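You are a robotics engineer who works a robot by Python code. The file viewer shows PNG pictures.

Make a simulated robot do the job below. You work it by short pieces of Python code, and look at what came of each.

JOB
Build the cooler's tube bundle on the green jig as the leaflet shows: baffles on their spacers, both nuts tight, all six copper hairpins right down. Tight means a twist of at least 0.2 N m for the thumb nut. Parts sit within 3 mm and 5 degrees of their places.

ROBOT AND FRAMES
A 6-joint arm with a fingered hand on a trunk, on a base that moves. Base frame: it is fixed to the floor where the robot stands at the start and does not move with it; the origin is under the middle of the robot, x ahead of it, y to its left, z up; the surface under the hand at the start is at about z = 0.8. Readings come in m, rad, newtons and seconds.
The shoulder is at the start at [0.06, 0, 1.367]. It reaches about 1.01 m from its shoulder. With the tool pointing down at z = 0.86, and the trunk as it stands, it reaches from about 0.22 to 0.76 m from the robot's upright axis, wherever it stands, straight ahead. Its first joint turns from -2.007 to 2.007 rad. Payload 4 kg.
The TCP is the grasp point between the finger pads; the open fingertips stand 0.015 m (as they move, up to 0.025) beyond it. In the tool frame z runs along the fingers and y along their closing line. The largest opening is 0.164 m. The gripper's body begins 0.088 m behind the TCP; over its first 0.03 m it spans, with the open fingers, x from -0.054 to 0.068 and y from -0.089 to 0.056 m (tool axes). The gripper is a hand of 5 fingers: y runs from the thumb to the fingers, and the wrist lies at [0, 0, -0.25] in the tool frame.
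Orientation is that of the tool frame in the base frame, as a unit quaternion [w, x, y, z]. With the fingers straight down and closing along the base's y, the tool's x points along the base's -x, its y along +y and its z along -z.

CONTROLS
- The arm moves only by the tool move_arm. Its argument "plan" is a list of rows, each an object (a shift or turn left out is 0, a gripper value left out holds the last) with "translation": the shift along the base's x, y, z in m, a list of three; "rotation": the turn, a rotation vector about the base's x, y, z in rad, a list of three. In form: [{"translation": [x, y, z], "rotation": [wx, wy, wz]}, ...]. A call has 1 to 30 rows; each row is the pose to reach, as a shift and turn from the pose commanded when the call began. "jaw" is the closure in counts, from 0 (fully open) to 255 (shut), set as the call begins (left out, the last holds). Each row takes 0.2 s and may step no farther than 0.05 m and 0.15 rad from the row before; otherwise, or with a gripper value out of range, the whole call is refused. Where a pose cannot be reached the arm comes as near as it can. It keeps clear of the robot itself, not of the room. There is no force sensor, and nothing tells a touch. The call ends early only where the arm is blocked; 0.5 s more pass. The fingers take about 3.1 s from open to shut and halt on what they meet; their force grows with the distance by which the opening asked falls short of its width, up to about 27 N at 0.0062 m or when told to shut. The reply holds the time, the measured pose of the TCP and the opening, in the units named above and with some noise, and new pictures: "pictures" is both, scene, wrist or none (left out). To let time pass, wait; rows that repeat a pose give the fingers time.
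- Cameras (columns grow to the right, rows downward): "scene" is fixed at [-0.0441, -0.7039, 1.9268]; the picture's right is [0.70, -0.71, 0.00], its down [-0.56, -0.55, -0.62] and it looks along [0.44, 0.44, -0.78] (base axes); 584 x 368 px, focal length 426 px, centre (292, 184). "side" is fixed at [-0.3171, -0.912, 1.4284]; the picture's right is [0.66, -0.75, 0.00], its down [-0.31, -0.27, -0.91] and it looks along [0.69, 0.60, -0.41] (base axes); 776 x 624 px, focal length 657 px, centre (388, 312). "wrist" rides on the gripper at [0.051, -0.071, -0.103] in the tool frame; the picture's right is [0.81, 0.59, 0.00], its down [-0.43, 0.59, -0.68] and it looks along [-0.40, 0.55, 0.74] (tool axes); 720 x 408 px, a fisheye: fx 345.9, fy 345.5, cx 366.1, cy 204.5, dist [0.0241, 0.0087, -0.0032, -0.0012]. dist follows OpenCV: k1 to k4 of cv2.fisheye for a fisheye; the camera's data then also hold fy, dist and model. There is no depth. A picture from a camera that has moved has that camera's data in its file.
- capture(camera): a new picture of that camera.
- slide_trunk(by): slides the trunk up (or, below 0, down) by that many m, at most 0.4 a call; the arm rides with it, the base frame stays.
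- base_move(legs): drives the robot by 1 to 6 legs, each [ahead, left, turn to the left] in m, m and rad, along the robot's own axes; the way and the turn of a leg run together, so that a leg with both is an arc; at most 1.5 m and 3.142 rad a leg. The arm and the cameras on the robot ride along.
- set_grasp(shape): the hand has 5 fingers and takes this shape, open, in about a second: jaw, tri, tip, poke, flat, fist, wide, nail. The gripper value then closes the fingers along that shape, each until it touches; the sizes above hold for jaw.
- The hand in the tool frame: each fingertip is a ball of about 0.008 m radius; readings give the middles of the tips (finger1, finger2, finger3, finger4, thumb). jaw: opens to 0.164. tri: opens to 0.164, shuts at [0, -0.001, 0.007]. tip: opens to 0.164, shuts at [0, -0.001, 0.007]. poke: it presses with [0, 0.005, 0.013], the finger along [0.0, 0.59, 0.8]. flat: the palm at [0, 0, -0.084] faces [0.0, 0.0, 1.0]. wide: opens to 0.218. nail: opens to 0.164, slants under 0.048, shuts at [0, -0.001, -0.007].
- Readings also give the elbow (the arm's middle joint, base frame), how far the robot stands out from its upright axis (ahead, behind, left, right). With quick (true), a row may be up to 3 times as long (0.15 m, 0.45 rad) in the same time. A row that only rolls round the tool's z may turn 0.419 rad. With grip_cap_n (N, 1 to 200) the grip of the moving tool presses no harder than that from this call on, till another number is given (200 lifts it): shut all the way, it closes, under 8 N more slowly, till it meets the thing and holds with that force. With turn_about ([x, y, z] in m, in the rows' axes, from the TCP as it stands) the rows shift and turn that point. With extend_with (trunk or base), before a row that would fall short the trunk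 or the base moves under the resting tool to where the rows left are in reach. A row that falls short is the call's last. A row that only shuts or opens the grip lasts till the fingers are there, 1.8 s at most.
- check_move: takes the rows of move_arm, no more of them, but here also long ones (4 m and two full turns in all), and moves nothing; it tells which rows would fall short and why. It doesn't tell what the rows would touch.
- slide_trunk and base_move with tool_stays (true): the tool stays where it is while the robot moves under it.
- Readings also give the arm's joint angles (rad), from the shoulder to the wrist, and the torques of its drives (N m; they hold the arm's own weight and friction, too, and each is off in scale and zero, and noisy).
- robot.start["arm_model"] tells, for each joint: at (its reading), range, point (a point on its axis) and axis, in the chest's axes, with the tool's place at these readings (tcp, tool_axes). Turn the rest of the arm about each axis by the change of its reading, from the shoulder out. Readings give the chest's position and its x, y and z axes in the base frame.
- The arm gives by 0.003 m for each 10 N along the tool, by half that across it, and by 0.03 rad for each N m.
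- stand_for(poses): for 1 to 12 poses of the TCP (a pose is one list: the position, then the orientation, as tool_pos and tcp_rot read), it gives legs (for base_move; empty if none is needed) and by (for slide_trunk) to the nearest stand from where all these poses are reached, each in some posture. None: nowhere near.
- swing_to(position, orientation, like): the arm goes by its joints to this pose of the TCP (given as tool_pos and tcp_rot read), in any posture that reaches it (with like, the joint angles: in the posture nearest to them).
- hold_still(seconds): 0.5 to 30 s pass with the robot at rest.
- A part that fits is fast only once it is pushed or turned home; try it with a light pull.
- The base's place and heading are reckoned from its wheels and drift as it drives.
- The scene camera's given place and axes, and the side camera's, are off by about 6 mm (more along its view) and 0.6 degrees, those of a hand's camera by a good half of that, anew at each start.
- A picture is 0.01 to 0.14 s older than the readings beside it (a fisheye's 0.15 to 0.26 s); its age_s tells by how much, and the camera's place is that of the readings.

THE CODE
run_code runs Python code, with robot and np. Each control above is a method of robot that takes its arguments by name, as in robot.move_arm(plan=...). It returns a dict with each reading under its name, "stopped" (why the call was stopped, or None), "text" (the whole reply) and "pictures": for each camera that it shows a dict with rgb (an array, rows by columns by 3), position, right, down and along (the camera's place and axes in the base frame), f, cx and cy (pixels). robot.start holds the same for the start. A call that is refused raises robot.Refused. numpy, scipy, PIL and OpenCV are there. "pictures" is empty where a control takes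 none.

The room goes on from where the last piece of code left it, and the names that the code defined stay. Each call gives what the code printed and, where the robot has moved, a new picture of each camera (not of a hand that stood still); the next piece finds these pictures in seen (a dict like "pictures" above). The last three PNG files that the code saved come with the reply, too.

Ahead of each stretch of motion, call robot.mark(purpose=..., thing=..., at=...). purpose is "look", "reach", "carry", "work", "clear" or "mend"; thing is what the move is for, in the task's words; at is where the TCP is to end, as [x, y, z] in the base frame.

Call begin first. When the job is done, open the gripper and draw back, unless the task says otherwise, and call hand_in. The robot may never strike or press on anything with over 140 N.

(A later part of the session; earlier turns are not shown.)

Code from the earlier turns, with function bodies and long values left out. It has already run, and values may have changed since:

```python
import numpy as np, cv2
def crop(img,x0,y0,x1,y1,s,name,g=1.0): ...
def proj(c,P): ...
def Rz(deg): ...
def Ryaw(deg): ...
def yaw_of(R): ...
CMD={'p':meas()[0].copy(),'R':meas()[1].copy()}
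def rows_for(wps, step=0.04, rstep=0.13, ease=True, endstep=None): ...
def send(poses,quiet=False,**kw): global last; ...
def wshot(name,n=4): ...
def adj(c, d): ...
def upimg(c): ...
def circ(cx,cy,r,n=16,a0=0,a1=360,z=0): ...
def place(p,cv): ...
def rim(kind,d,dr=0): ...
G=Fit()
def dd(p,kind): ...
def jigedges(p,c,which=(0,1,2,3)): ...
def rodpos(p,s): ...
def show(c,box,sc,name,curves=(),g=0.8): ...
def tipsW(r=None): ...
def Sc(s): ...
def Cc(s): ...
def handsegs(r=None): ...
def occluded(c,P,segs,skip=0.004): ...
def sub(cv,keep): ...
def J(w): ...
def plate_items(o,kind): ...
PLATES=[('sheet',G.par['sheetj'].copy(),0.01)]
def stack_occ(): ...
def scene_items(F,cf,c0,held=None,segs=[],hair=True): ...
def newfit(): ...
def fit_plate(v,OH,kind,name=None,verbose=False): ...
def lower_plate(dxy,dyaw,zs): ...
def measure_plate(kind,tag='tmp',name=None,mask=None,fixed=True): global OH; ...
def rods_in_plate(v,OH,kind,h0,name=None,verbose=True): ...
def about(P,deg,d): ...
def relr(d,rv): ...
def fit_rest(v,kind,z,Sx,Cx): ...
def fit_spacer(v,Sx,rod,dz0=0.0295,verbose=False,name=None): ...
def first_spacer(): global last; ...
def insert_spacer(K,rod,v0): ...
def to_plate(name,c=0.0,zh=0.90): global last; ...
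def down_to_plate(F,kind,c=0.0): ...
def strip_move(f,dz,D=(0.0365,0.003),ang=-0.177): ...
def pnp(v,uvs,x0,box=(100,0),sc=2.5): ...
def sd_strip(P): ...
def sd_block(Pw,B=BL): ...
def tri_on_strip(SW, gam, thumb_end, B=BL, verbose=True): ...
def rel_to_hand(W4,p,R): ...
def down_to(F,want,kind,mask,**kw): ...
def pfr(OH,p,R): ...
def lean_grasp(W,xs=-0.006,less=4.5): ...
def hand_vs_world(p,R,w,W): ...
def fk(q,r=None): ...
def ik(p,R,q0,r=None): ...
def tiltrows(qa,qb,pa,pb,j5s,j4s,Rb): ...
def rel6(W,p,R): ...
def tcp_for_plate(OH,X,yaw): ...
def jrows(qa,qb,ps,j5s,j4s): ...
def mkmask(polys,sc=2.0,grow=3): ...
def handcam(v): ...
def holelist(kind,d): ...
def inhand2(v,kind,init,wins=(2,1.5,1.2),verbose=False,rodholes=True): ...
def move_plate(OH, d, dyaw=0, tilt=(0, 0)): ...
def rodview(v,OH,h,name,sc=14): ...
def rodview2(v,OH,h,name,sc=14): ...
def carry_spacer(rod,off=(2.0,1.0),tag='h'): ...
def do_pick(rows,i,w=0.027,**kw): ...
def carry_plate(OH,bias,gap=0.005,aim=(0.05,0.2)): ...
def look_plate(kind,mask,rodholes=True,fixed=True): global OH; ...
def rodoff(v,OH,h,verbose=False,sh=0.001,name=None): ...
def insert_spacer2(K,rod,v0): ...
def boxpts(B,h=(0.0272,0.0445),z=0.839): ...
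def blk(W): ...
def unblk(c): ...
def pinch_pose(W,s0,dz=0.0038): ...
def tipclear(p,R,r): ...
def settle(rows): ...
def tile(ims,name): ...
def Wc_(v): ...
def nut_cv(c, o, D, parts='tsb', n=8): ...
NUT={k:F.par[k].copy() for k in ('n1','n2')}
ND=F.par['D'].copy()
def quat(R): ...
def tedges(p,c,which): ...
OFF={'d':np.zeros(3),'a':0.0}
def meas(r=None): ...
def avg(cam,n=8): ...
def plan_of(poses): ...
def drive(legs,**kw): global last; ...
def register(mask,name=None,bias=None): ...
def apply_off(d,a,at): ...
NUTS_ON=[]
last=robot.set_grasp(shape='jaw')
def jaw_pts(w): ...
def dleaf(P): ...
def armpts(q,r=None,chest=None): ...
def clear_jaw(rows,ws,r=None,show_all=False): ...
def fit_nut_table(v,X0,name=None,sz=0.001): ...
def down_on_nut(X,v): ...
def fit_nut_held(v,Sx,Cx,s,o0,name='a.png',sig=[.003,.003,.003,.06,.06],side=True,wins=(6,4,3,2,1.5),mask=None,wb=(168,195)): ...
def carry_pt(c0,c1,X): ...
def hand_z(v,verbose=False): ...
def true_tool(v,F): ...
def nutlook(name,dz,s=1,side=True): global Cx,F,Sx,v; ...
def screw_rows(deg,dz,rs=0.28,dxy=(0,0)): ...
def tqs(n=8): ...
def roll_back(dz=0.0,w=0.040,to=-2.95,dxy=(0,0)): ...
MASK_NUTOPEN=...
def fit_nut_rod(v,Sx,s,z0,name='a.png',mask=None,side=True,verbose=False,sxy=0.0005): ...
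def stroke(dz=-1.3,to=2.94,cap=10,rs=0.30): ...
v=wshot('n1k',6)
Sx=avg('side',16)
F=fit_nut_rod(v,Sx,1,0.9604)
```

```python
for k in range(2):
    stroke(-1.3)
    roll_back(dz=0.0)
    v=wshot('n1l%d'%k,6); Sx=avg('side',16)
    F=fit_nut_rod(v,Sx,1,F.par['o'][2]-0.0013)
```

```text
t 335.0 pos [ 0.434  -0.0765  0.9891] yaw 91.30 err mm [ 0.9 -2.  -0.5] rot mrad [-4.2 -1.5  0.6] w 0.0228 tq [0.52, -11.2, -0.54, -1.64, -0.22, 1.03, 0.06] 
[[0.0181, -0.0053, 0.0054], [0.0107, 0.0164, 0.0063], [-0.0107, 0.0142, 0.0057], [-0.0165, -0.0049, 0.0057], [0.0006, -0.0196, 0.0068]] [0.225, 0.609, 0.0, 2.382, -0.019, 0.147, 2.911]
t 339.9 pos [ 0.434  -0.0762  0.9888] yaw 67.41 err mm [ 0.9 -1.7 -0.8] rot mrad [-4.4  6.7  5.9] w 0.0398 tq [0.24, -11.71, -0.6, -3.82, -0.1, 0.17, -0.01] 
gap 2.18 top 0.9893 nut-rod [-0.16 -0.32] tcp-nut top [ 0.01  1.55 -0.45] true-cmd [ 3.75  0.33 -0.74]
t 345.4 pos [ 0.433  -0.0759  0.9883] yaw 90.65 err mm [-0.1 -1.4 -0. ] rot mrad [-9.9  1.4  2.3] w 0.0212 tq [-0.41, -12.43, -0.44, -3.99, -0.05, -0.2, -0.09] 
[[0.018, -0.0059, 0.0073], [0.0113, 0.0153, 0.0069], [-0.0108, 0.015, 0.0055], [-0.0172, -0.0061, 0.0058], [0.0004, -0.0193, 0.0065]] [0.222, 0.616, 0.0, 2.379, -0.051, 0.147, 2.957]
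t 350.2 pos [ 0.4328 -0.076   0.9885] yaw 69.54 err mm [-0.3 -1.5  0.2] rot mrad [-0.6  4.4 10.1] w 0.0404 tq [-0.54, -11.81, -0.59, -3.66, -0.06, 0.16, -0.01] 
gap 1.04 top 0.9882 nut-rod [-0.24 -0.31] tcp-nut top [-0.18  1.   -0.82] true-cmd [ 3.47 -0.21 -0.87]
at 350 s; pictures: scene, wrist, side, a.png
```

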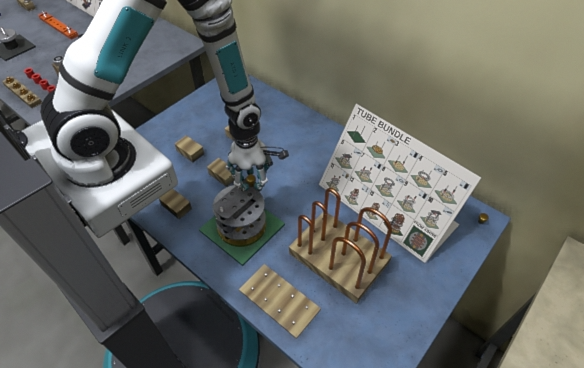

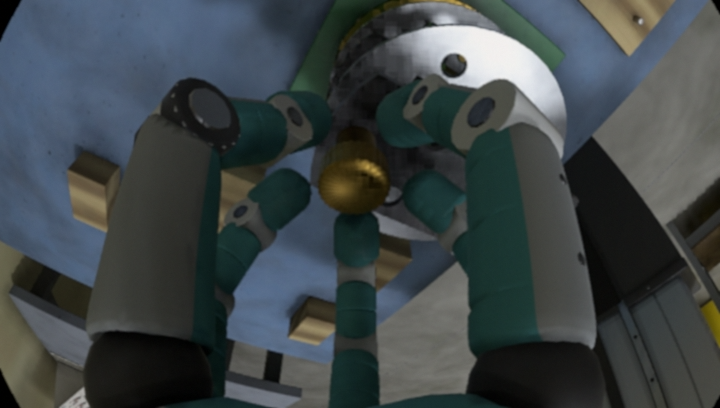

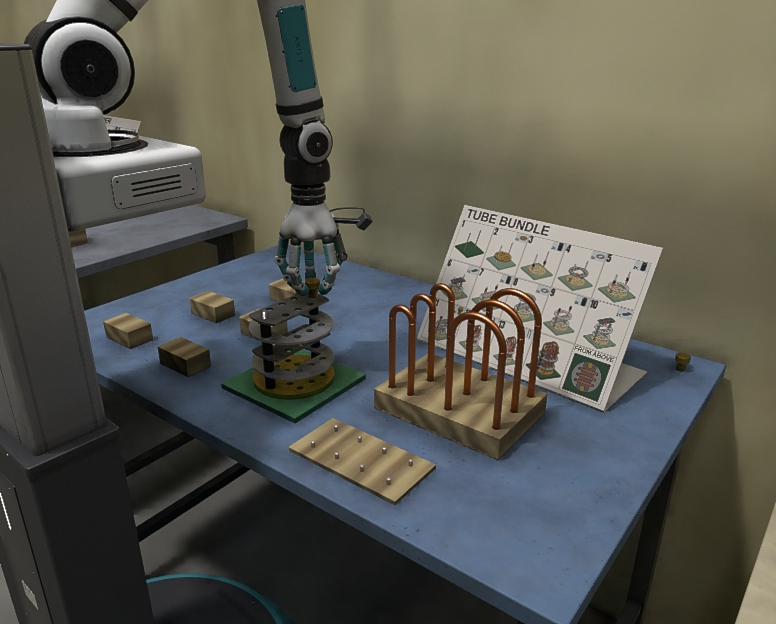

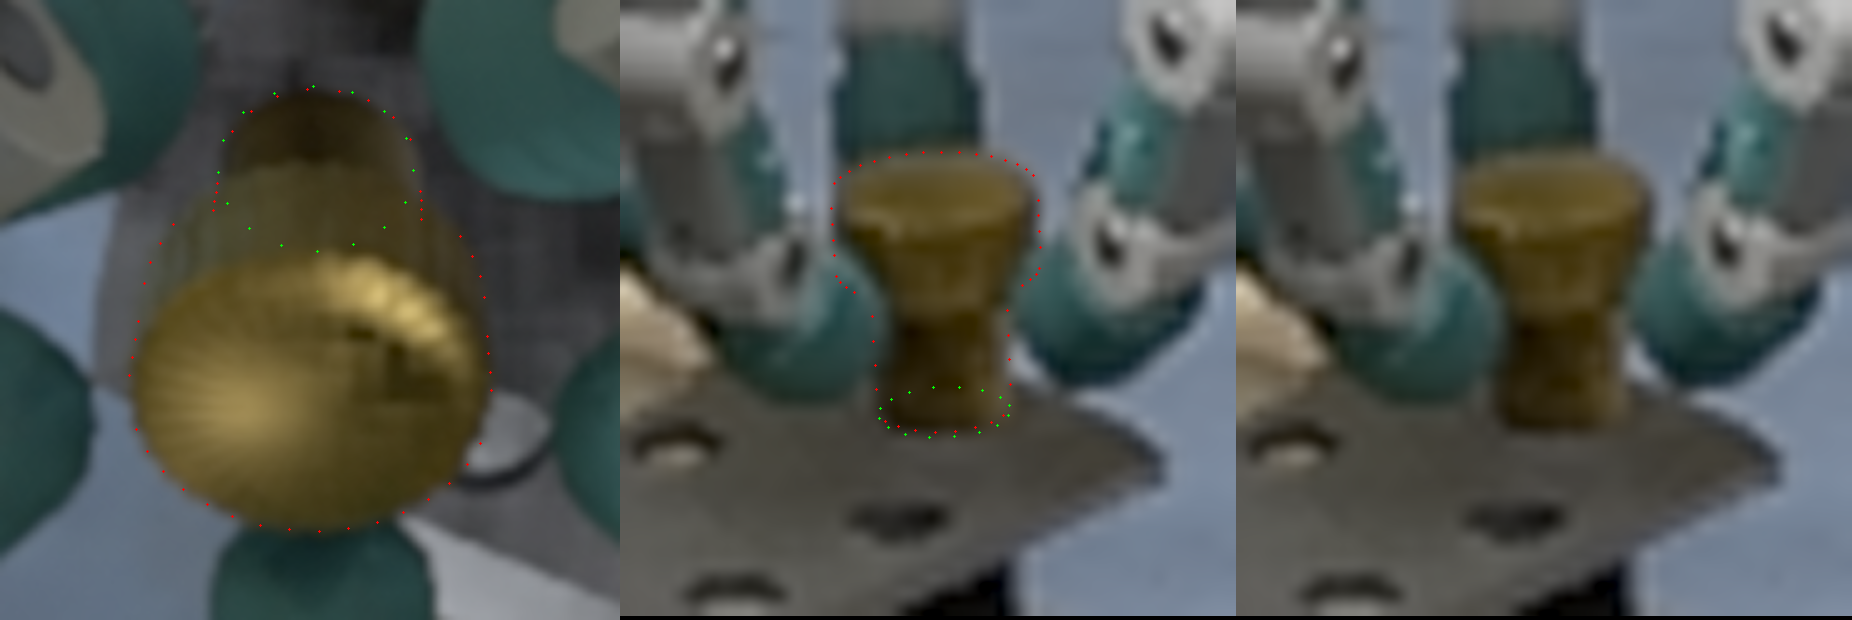

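```python
def twist_steps(nmax,deg=20,dz=-0.05,lim=0.36):
    for k in range(nmax):
        if last['joint angles'][6]+np.radians(deg)>2.99: print('wrist at its end'); return False
        r=send([(CMD['p']+[0,0,dz*5e-4],Rz(-deg/2)@CMD['R']),(CMD['p']+[0,0,dz*1e-3],Rz(-deg)@CMD['R'])])
        T=np.array(r['fingertips']); print('   j6 %.2f tq6 %.2f'%(r['joint angles'][6],r['joint torques'][6]),'tip az',np.round(np.degrees(np.arctan2(T[:,1],T[:,0])),0),'r',np.round(np.hypot(T[:,0],T[:,1])*1e3,1),'z',T[:,2]*1e3)
        if abs(r['joint torques'][6])>lim: return True
    return False
r=send([(CMD['p'].copy(),CMD['R'].copy())]+screw_rows(-170,-0.5,rs=0.30),jaw=255,grip_cap_n=20)
T=np.array(r['fingertips']); print('tip az',np.round(np.degrees(np.arctan2(T[:,1],T[:,0])),0),'r',np.round(np.hypot(T[:,0],T[:,1])*1e3,1),'z',T[:,2]*1e3)
if abs(r['joint torques'][6])<0.3: print(twist_steps(6,deg=27,dz=-0.08))
```

```text
t 353.7 pos [ 0.4341 -0.0761  0.9856] yaw -100.71 err mm [ 1.  -1.6 -2.2] rot mrad [ 5.1 -6.2  5.7] w 0.0219 tq [-0.61, -11.57, -0.43, -1.75, 0.34, 0.81, 0.08] 
tip az [ -18.   46.  120. -165.  -90.] r [19.1 19.  17.2 17.9 18.1] z [5.4 6.3 6.  6.1 5.8]
t 354.6 pos [ 0.4337 -0.076   0.9856] yaw -127.64 err mm [ 0.6 -1.5 -2.1] rot mrad [ 5.4 -1.8  7. ] w 0.0219 tq [-1.76, -12.2, -0.97, -3.0, 0.39, 0.51, 0.22] 
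   j6 0.38 tq6 0.22 tip az [ -22.   46.  120. -165.  -90.] r [19.8 19.  17.2 17.9 18.1] z [6.7 6.3 6.  6.1 5.8]
t 355.6 pos [ 0.4325 -0.0755  0.9864] yaw -154.23 err mm [-0.6 -1.  -1.2] rot mrad [ 0.9 -3.9 14. ] w 0.0215 tq [-0.8, -12.51, -0.05, -4.18, 0.58, -0.23, 0.37] 
   j6 0.86 tq6 0.37 tip az [ -22.   48.  127. -167.  -90.] r [19.8 19.2 17.3 15.7 18.1] z [6.7 5.9 6.3 5.7 5.8]
True
at 356 s; pictures: scene, wrist, side
```

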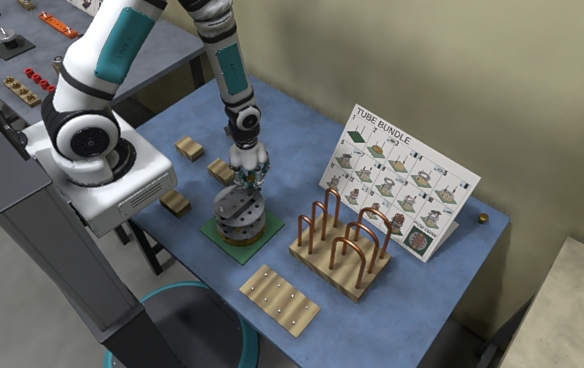

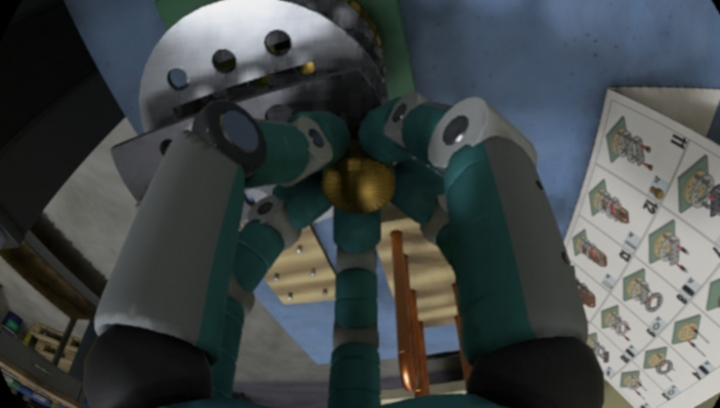

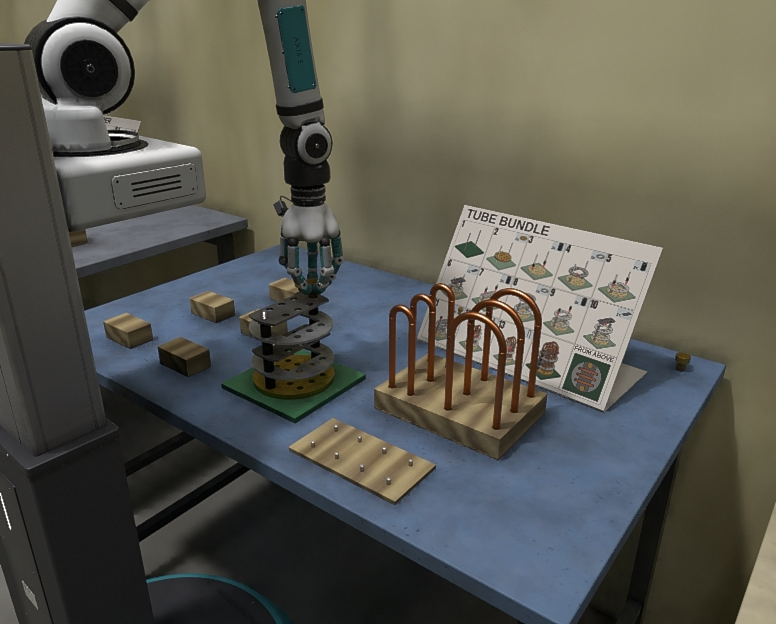

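```python
def jigcheck(name='j.png'):
    Sx=avg('side',12); Cx=avg('scene',8); cs=Sc(Sx); cc=Cc(Cx); upimg(Sx); upimg(Cx); cs=Sc(Sx); cc=Cc(Cx)
    ims=[]
    for c,sc,hw in ((cs,5,85),(cc,8,53)):
        u=proj(c,G.par['jig'][:3]+[0,0,0.06]).astype(int)
        cur=[jigedges(G.par,c)[0]]+[place(o,rim(k,dd(G.par,k),0))[0] for k,o,th in PLATES[-2:]]
        ims.append(show(c,(u[0]-hw,u[1]-hw,u[0]+hw,u[1]+hw),sc,None,cur,0.7))
    tile(ims,name)
jigcheck()
```

```text
at 356 s; pictures: j.png
```

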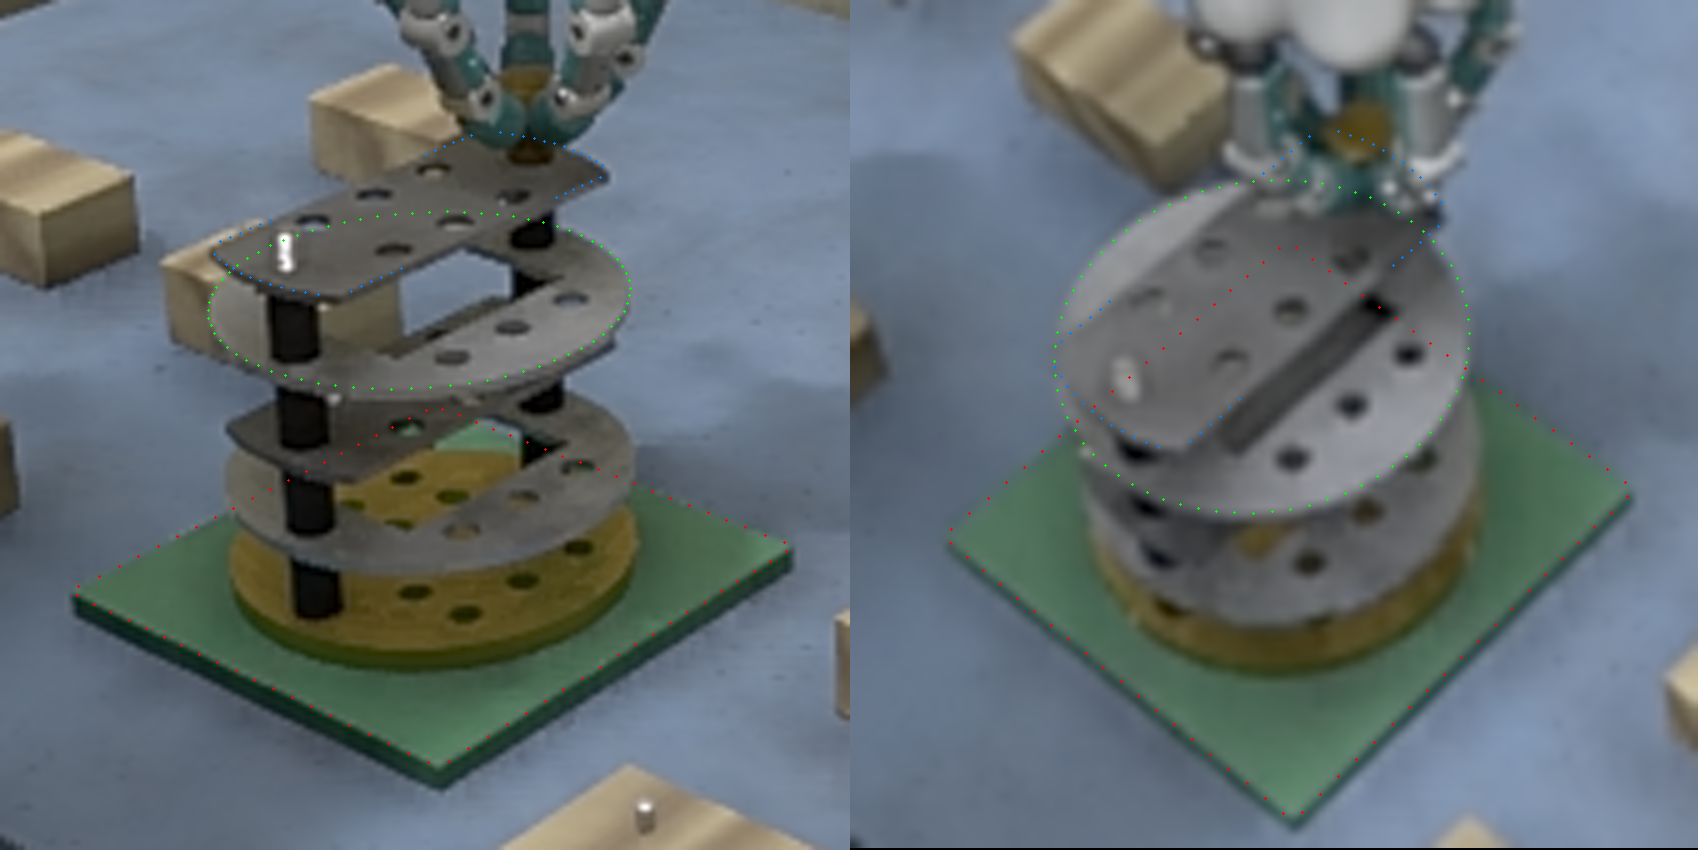

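```python
twist_steps(1,deg=14,dz=0)
```

```text
t 356.5 pos [ 0.4324 -0.0752  0.9863] yaw -168.07 err mm [-0.7 -0.7 -1.3] rot mrad [ 4.2 -1.6 17. ] w 0.0216 tq [-0.6, -12.78, -0.6, -4.47, 0.7, -0.66, 0.56] 
   j6 1.11 tq6 0.56 tip az [ -22.   48.  127. -167.  -90.] r [19.8 19.2 17.3 15.7 18.1] z [6.7 5.9 6.3 5.7 5.8]
at 356 s; pictures: scene, wrist, side
```

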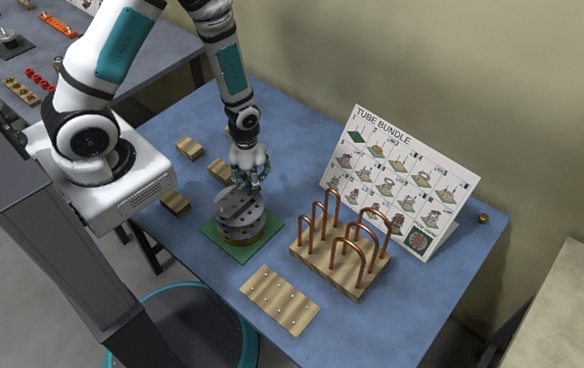

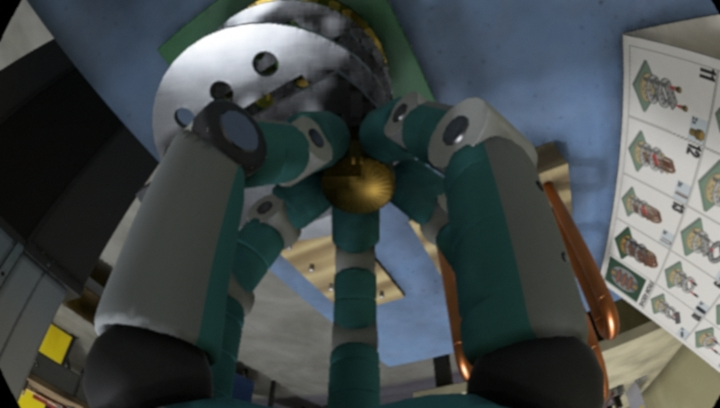

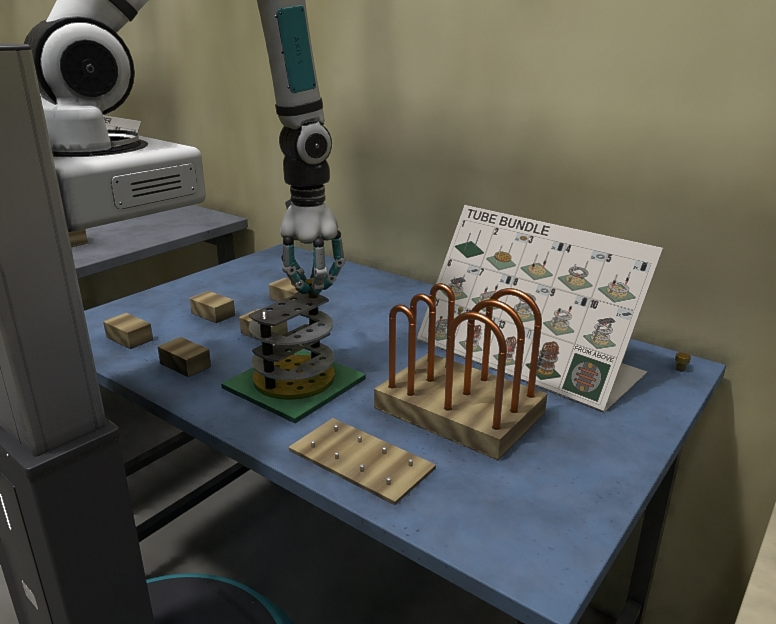

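```python
def fake(bx,by,h,dz=0):
    r=dict(last); b=np.array(last['robot x, y, heading']); Q=Rz(np.degrees(h-b[2]))
    cp=np.array(last['chest position']); r['chest position']=Q@(cp-np.r_[b[:2],0])+[bx,by,dz]; r['chest axes']=(Q@np.array(last['chest axes']).T).T; return r
N2=np.array(NUT['n2'][:2]); print(N2)
for (bx,by) in ((0.205,-0.30),(0.20,-0.295),(0.195,-0.29)):
  for dz in (-0.06,-0.08,-0.10,-0.13):
    r=fake(bx,by,0.067,dz); print(bx,by,dz,'dist %.3f'%np.hypot(N2[0]-bx,N2[1]-by),'edge %.3f'%(0.168-(bx*0.9978+by*0.0668-0.04)),'leg %.3f'%(np.hypot(bx-0.273,by+0.641)-0.308),end=' ')
    clear_jaw([(np.r_[N2,0.868],Ryaw(-20)),(np.r_[N2,0.8312],Ryaw(-20))],0.044,r)
```

```text
[ 0.9148 -0.6037]
0.205 -0.3 -0.06 dist 0.772 edge 0.023 leg 0.040 {'leaf': (np.float64(51.7), 1), 'leaf-arm': (np.float64(11.8), 1), 'wall': (np.float64(47.2), 0), 'table': (np.float64(15.2), 1), 'stack': (np.float64(618.9), 0), '-ik': (np.float64(-0.0), 0), 'elbow': (np.float64(52.1), 1), 'j6': (np.float64(134.3), 1), 'hair': (np.float64(301.5), 0)} [ 0.51  1.6   0.    0.52 -0.    1.02 -1.66]
0.205 -0.3 -0.08 dist 0.772 edge 0.023 leg 0.040 {'leaf': (np.float64(51.7), 1), 'leaf-arm': (np.float64(13.2), 1), 'wall': (np.float64(47.2), 0), 'table': (np.float64(15.2), 1), 'stack': (np.float64(618.9), 0), '-ik': (np.float64(-0.0), 0), 'elbow': (np.float64(60.6), 1), 'j6': (np.float64(134.3), 1), 'hair': (np.float64(301.5), 0)} [ 0.51  1.53  0.    0.61 -0.    1.01 -1.66]
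0.205 -0.3 -0.1 dist 0.772 edge 0.023 leg 0.040 {'leaf': (np.float64(51.7), 1), 'leaf-arm': (np.float64(13.6), 1), 'wall': (np.float64(47.2), 0), 'table': (np.float64(15.2), 1), 'stack': (np.float64(618.9), 0), '-ik': (np.float64(-0.0), 0), 'elbow': (np.float64(67.1), 1), 'j6': (np.float64(134.3), 1), 'hair': (np.float64(301.5), 0)} [ 0.51  1.46  0.    0.67 -0.    1.   -1.66]
0.205 -0.3 -0.13 dist 0.772 edge 0.023 leg 0.040 {'leaf': (np.float64(51.7), 1), 'leaf-arm': (np.float64(13.1), 1), 'wall': (np.float64(47.2), 0), 'table': (np.float64(15.2), 1), 'stack': (np.float64(618.9), 0), '-ik': (np.float64(-0.0), 0), 'elbow': (np.float64(74.5), 1), 'j6': (np.float64(134.3), 1), 'hair': (np.float64(301.5), 0)} [ 0.51  1.39  0.    0.75 -0.    1.01 -1.66]
0.2 -0.295 -0.06 dist 0.779 edge 0.028 leg 0.046 {'leaf': (np.float64(51.7), 1), 'leaf-arm': (np.float64(5.4), 1), 'wall': (np.float64(47.2), 0), 'table': (np.float64(15.2), 1), 'stack': (np.float64(618.9), 0), '-ik': (np.float64(-0.0), 0), 'elbow': (np.float64(38.5), 1), 'j6': (np.float64(134.0), 1), 'hair': (np.float64(301.5), 0)} [ 0.51  1.67  0.    0.38 -0.    1.09 -1.66]
0.2 -0.295 -0.08 dist 0.779 edge 0.028 leg 0.046 {'leaf': (np.float64(51.7), 1), 'leaf-arm': (np.float64(8.6), 1), 'wall': (np.float64(47.2), 0), 'table': (np.float64(15.2), 1), 'stack': (np.float64(618.9), 0), '-ik': (np.float64(-0.0), 0), 'elbow': (np.float64(51.0), 1), 'j6': (np.float64(134.0), 1), 'hair': (np.float64(301.5), 0)} [ 0.51  1.57  0.    0.51 -0.    1.06 -1.66]
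0.2 -0.295 -0.1 dist 0.779 edge 0.028 leg 0.046 {'leaf': (np.float64(51.7), 1), 'leaf-arm': (np.float64(9.8), 1), 'wall': (np.float64(47.2), 0), 'table': (np.float64(15.2), 1), 'stack': (np.float64(618.9), 0), '-ik': (np.float64(-0.0), 0), 'elbow': (np.float64(59.1), 1), 'j6': (np.float64(134.0), 1), 'hair': (np.float64(301.5), 0)} [ 0.51  1.51  0.    0.59 -0.    1.04 -1.66]
0.2 -0.295 -0.13 dist 0.779 edge 0.028 leg 0.046 {'leaf': (np.float64(51.7), 1), 'leaf-arm': (np.float64(9.8), 1), 'wall': (np.float64(47.2), 0), 'table': (np.float64(15.2), 1), 'stack': (np.float64(618.9), 0), '-ik': (np.float64(-0.0), 0), 'elbow': (np.float64(67.7), 1), 'j6': (np.float64(134.0), 1), 'hair': (np.float64(301.5), 0)} [ 0.51  1.42  0.    0.68 -0.    1.04 -1.66]
0.195 -0.29 -0.06 dist 0.785 edge 0.033 leg 0.052 {'leaf': (np.float64(51.7), 1), 'leaf-arm': (np.float64(-3.3), 1), 'wall': (np.float64(47.2), 0), 'table': (np.float64(15.2), 1), 'stack': (np.float64(618.9), 0), '-ik': (np.float64(-2.6), 1), 'elbow': (np.float64(20.6), 1), 'j6': (np.float64(133.6), 1), 'hair': (np.float64(301.5), 0)} [ 0.51  1.76  0.    0.21 -0.    1.17 -1.66]
0.195 -0.29 -0.08 dist 0.785 edge 0.033 leg 0.052 {'leaf': (np.float64(51.7), 1), 'leaf-arm': (np.float64(1.7), 1), 'wall': (np.float64(47.2), 0), 'table': (np.float64(15.2), 1), 'stack': (np.float64(618.9), 0), '-ik': (np.float64(-0.0), 0), 'elbow': (np.float64(36.3), 1), 'j6': (np.float64(133.6), 1), 'hair': (np.float64(301.5), 0)} [ 0.51  1.65  0.    0.36 -0.    1.13 -1.66]
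0.195 -0.29 -0.1 dist 0.785 edge 0.033 leg 0.052 {'leaf': (np.float64(51.7), 1), 'leaf-arm': (np.float64(4.9), 1), 'wall': (np.float64(47.2), 0), 'table': (np.float64(15.2), 1), 'stack': (np.float64(618.9), 0), '-ik': (np.float64(-0.0), 0), 'elbow': (np.float64(48.8), 1), 'j6': (np.float64(133.6), 1), 'hair': (np.float64(301.5), 0)} [ 0.51  1.56  0.    0.49 -0.    1.09 -1.66]
0.195 -0.29 -0.13 dist 0.785 edge 0.033 leg 0.052 {'leaf': (np.float64(51.7), 1), 'leaf-arm': (np.float64(6.0), 1), 'wall': (np.float64(47.2), 0), 'table': (np.float64(15.2), 1), 'stack': (np.float64(618.9), 0), '-ik': (np.float64(-0.0), 0), 'elbow': (np.float64(59.6), 1), 'j6': (np.float64(133.7), 1), 'hair': (np.float64(301.5), 0)} [ 0.51  1.46  0.    0.6  -0.    1.08 -1.66]
at 356 s; pictures: none, as the robot has not moved
```

```python
print(yaw_of(CMD['R']))
up=np.r_[CMD['p'][:2],1.115]
robot.mark(purpose='clear',thing='thumb nut',at=[float(x) for x in up])
psi0=yaw_of(CMD['R'])
rows=[(CMD['p'].copy(),CMD['R'].copy())]+rows_for([(CMD['p']+[0,0,0.025],Ryaw(psi0+8),0.02),(up,Ryaw(psi0+50))],step=0.03,rstep=0.14)
send(rows,jaw=J(0.044))
NUTS_ON.append(1)
Sx=avg('side',12); c=Sc(Sx); u=proj(c,rodpos(G.par,1)+[0,0,0.155]).astype(int)
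show(c,(u[0]-70,u[1]-30,u[0]+30,u[1]+50),10,'a.png',[nut_cv(c,np.r_[rodpos(G.par,1)[:2],0.9566,0,0],ND,'tUsb')[0]],0.7);
```

```text
-169.03816840060486
t 359.9 pos [ 0.4335 -0.0757  1.1153] yaw -118.82 err mm [ 0.4 -1.2  0.3] rot mrad [ 3.8 -2.4  3.8] w 0.0449 tq [-0.03, -8.75, -0.22, -7.35, -0.07, 0.0, 0.02]
at 360 s; pictures: scene, wrist, side, a.png
```

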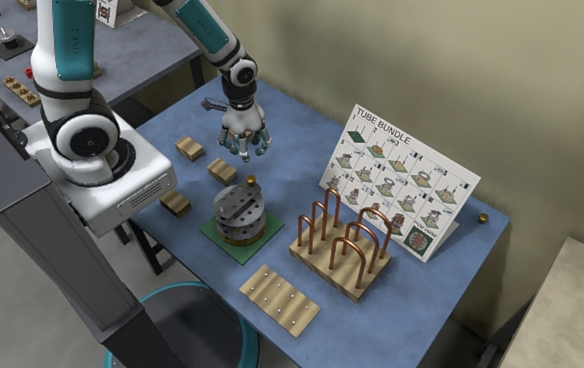

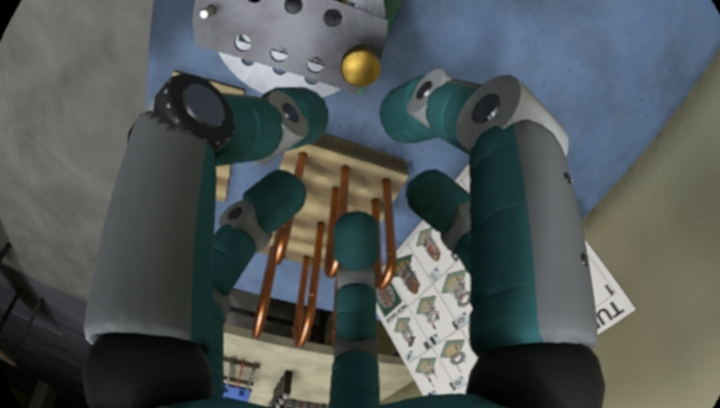

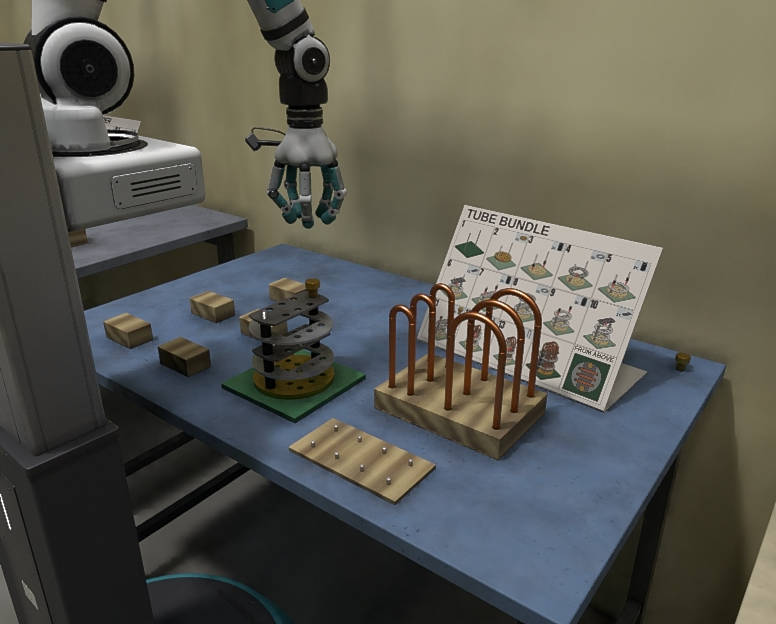

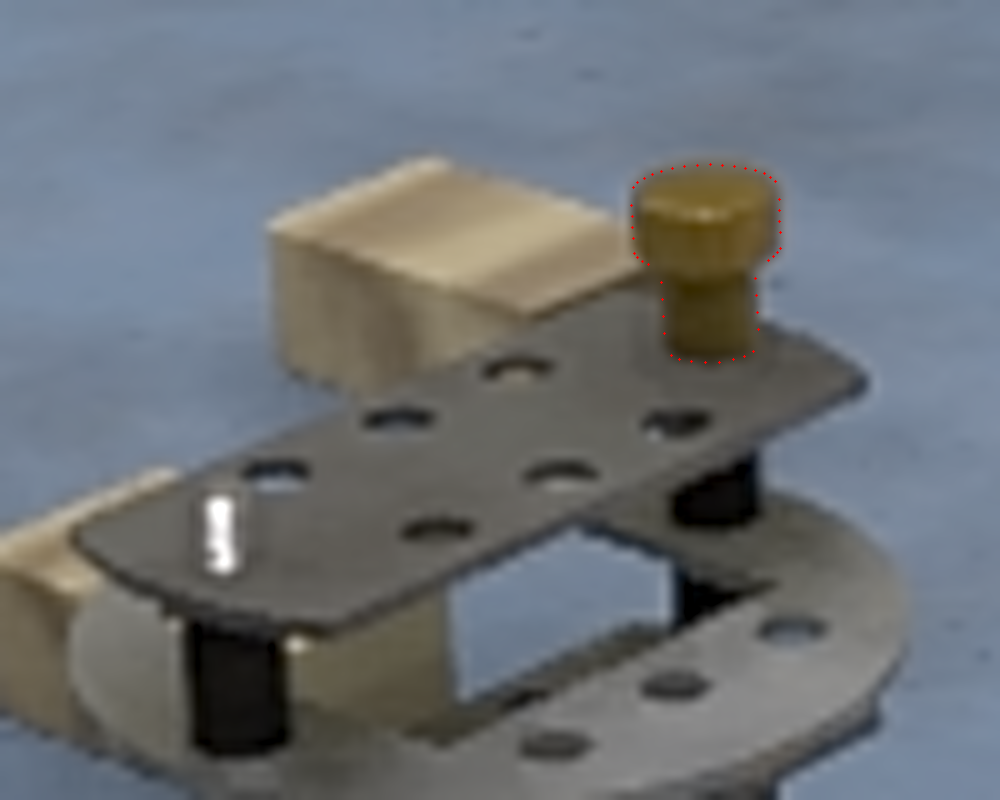

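```python
def leg_to(x,y,h):
    b=np.array(last['robot x, y, heading']); Q=Rz(np.degrees(OFF['a'])); p=Q@np.r_[b[:2],0]+OFF['d']; h0=b[2]+OFF['a']
    th=h-h0; d=Rz(-np.degrees(h0+th/2))@(np.array([x,y,0])-p); k=1 if abs(th)<1e-6 else (th/2)/np.sin(th/2)
    return [float(d[0]*k),float(d[1]*k),float(th)]
L=leg_to(0.204,-0.304,0.067); print(L)
robot.mark(purpose='reach',thing='second thumb nut',at=[float(N2[0]),float(N2[1]),0.831])
drive([L]); print(last['text'])
```

```text
[0.14530131272919447, -0.3115440538493223, 0.07300000000000001]
 [ 0.0493  0.0029 -0.006 ] [ 0.2035 -0.3085  0.078 ]
t 362.6 pos [ 0.591  -0.3544  1.1158] yaw -114.59 err mm [-1.4 -1.   0.8] rot mrad [ 4.4  0.5 -6.4] w 0.0449 tq [0.31, -8.73, -0.15, -7.36, -0.01, 0.09, -0.08] 
time_s: 362.6
tool_pos: [0.591, -0.3544, 1.1158]
tcp_rot: [-0.002, 0.841, 0.54, 0.001]
gripper_width: 0.0449
shape: jaw
fingertips: [[0.0282, -0.01, 0.0057], [0.0175, 0.0237, 0.0063], [-0.0188, 0.0247, 0.0069], [-0.028, -0.0086, 0.0071], [0.0002, -0.0303, 0.0061]]
joint angles: [0.23, 0.206, 0.0, 2.45, 0.01, 0.485, 0.262]
joint torques: [0.31, -8.73, -0.15, -7.36, -0.01, 0.09, -0.08]
elbow: [0.3688, -0.3196, 1.7022]
trunk travel left (down, up): [-0.895, 0.095]
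robot x, y, heading: [0.2035, -0.3085, 0.078]
stands out: [0.458, 0.333, 0.311, 0.316]
chest position: [0.2027, -0.3069, 1.3673]
chest axes: [[0.9973, 0.0729, -0.001], [-0.0729, 0.9973, -0.0004], [0.0009, 0.0004, 1.0]]
at 363 s; pictures: scene, wrist, side
```

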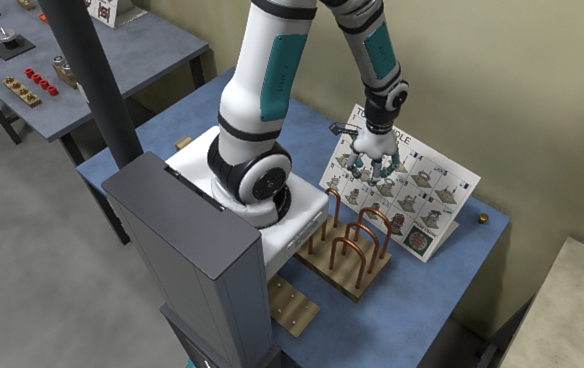

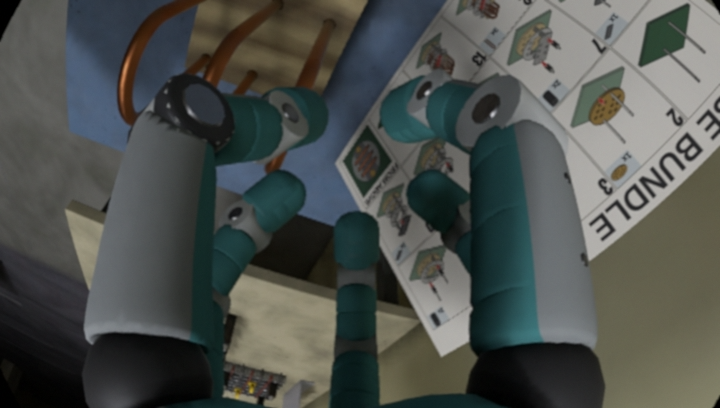

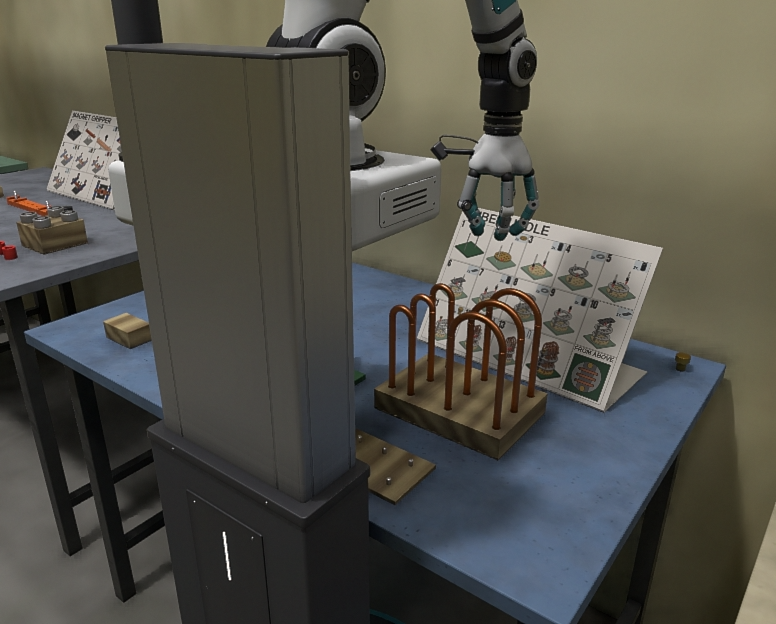

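```python
CMD['R']=Rz(-0.45)@CMD['R']; psi0=yaw_of(CMD['R']); print(psi0)
wps=[(np.array([0.74,-0.52,1.118]),Ryaw(-70)),(np.array([0.85,-0.60,1.105]),Ryaw(-38)),(np.array([0.90,-0.606,1.07]),Ryaw(-25)),(np.r_[N2,1.02],Ryaw(-20),0.03)]
rows=rows_for(wps,step=0.04,rstep=0.14); print(len(rows))
clear_jaw(rows,0.044)
print(robot.check_move(plan=plan_of(rows))['text'])
```

```text
-114.67532292150594
14
{'leaf': (np.float64(25.5), 8), 'leaf-arm': (np.float64(185.3), 13), 'wall': (np.float64(47.2), 13), 'table': (np.float64(204.0), 13), 'stack': (np.float64(296.2), 0), '-ik': (np.float64(-0.0), 11), 'elbow': (np.float64(83.4), 13), 'j6': (np.float64(135.0), 13), 'hair': (np.float64(80.9), 0)} [ 0.5   1.26  0.    0.83 -0.    1.05 -1.65]
every row is in reach
fingertips at the last pose, as now bent (base frame): [[0.883, -0.604, 1.014], [0.905, -0.576, 1.014], [0.939, -0.588, 1.013], [0.937, -0.622, 1.013], [0.904, -0.633, 1.014]]
at 363 s; pictures: scene, wrist, side
```

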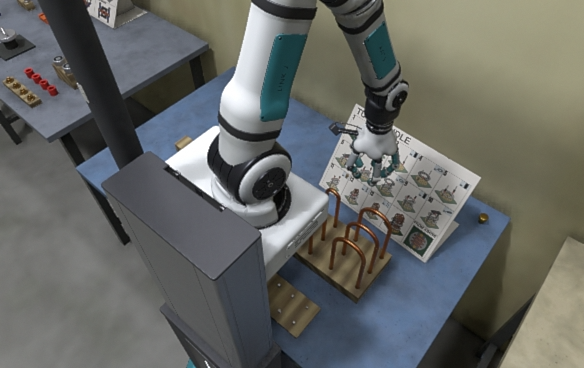

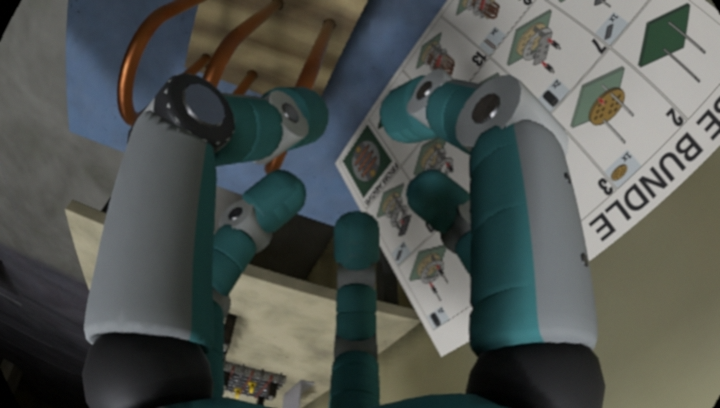

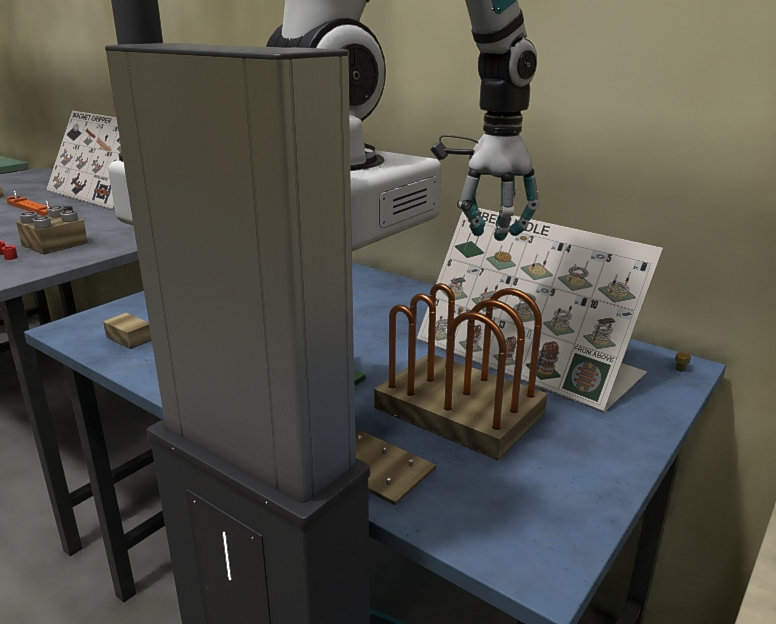

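```python
def handcheck(name='h.png',extra=[]):
    Sx=avg('side',6); Cx=avg('scene',6); T=tipsW(); p,R=meas(); ims=[]
    for c,sc,hw in ((Sc(Sx),7,65),(Cc(Cx),10,45)):
        u=proj(c,p+[0,0,0.05]).astype(int); cur=[]
        for t in T:
            d=t-c['position']; a=np.cross(d,[0,0,1]); a/=np.linalg.norm(a); b=np.cross(d,a); b/=np.linalg.norm(b)
            cur.append(np.array([t+0.008*(a*np.cos(x)+b*np.sin(x)) for x in np.linspace(0,6.28,16)]))
        x0=max(u[0]-hw,0); y0=max(u[1]-hw,0)
        ims.append(show(c,(x0,y0,x0+2*hw,y0+2*hw),sc,None,cur+extra,0.7))
    tile(ims,name)
handcheck()
```

```text
at 363 s; pictures: h.png
```

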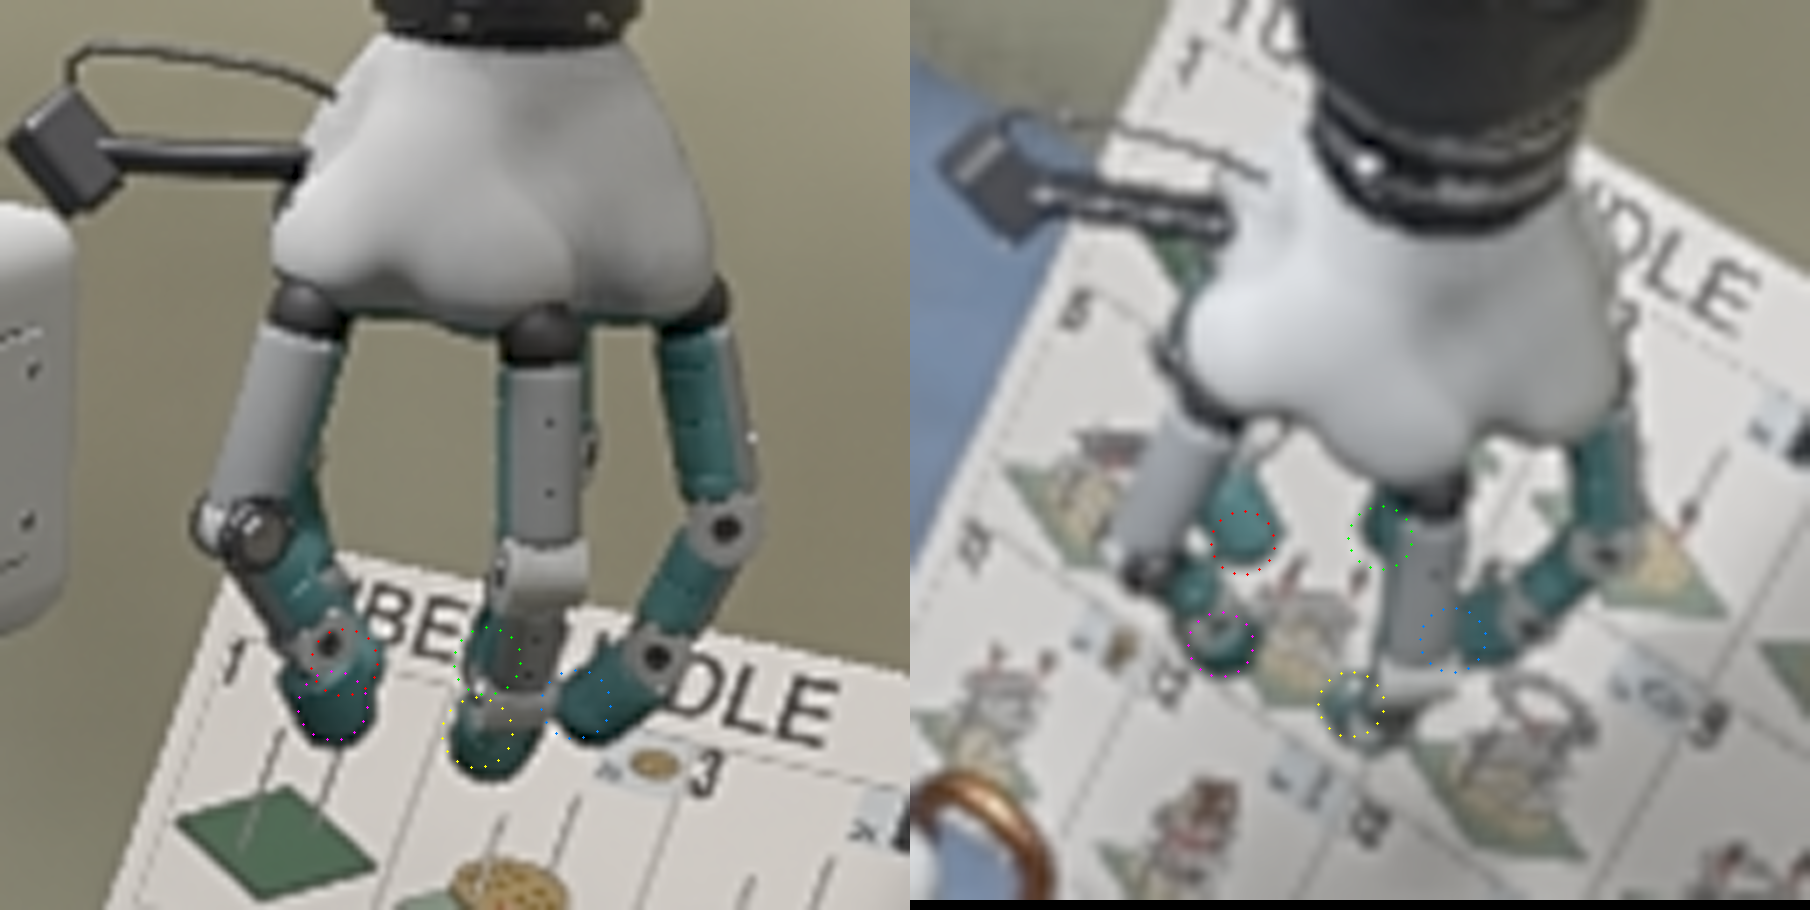

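```python
wps=[(np.array([0.74,-0.52,1.12]),Ryaw(-72)),(np.array([0.85,-0.602,1.11]),Ryaw(-42)),(np.array([0.90,-0.606,1.07]),Ryaw(-29)),(np.r_[N2,1.02],Ryaw(-22),0.035),(np.r_[N2,0.972],Ryaw(-20),0.03)]
rows=settle(rows_for(wps,step=0.04,rstep=0.14)); print(len(rows))
clear_jaw(rows,0.044)
t=robot.check_move(plan=plan_of(rows))['text']; print(t)
if t.startswith('every row'):
    send(rows); print(last['joint angles'],last['trunk travel left (down, up)'])
    v=wshot('n2a',5); c=Wc_(v)
    show(c,(0,0,720,408),2,'w.png',[nut_cv(c,np.r_[N2,0.8,0,0],ND,'tUsb')[0]],0.7); handcheck()
```

```text
18
{'leaf': (np.float64(29.6), 8), 'leaf-arm': (np.float64(141.9), 17), 'wall': (np.float64(46.4), 13), 'table': (np.float64(156.0), 17), 'stack': (np.float64(295.2), 0), '-ik': (np.float64(-0.0), 11), 'elbow': (np.float64(76.1), 17), 'j6': (np.float64(135.0), 17), 'hair': (np.float64(81.2), 0)} [ 0.5   1.36  0.    0.76 -0.    1.02 -1.65]
every row is in reach
fingertips at the last pose, as now bent (base frame): [[0.883, -0.604, 0.966], [0.905, -0.576, 0.966], [0.939, -0.588, 0.965], [0.937, -0.622, 0.965], [0.904, -0.633, 0.966]]
t 367.1 pos [ 0.9139 -0.606   0.9725] yaw -19.81 err mm [-0.9 -2.3  0.5] rot mrad [5.  5.2 3.3] w 0.0449 tq [-0.16, -21.19, -0.03, -12.81, -0.17, 0.26, -0.01] 
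[0.506, 1.367, 0.0, 0.747, 0.002, 1.031, -1.66] [-0.895, 0.095]
at 367 s; pictures: scene, wrist, side, w.png, h.png
```

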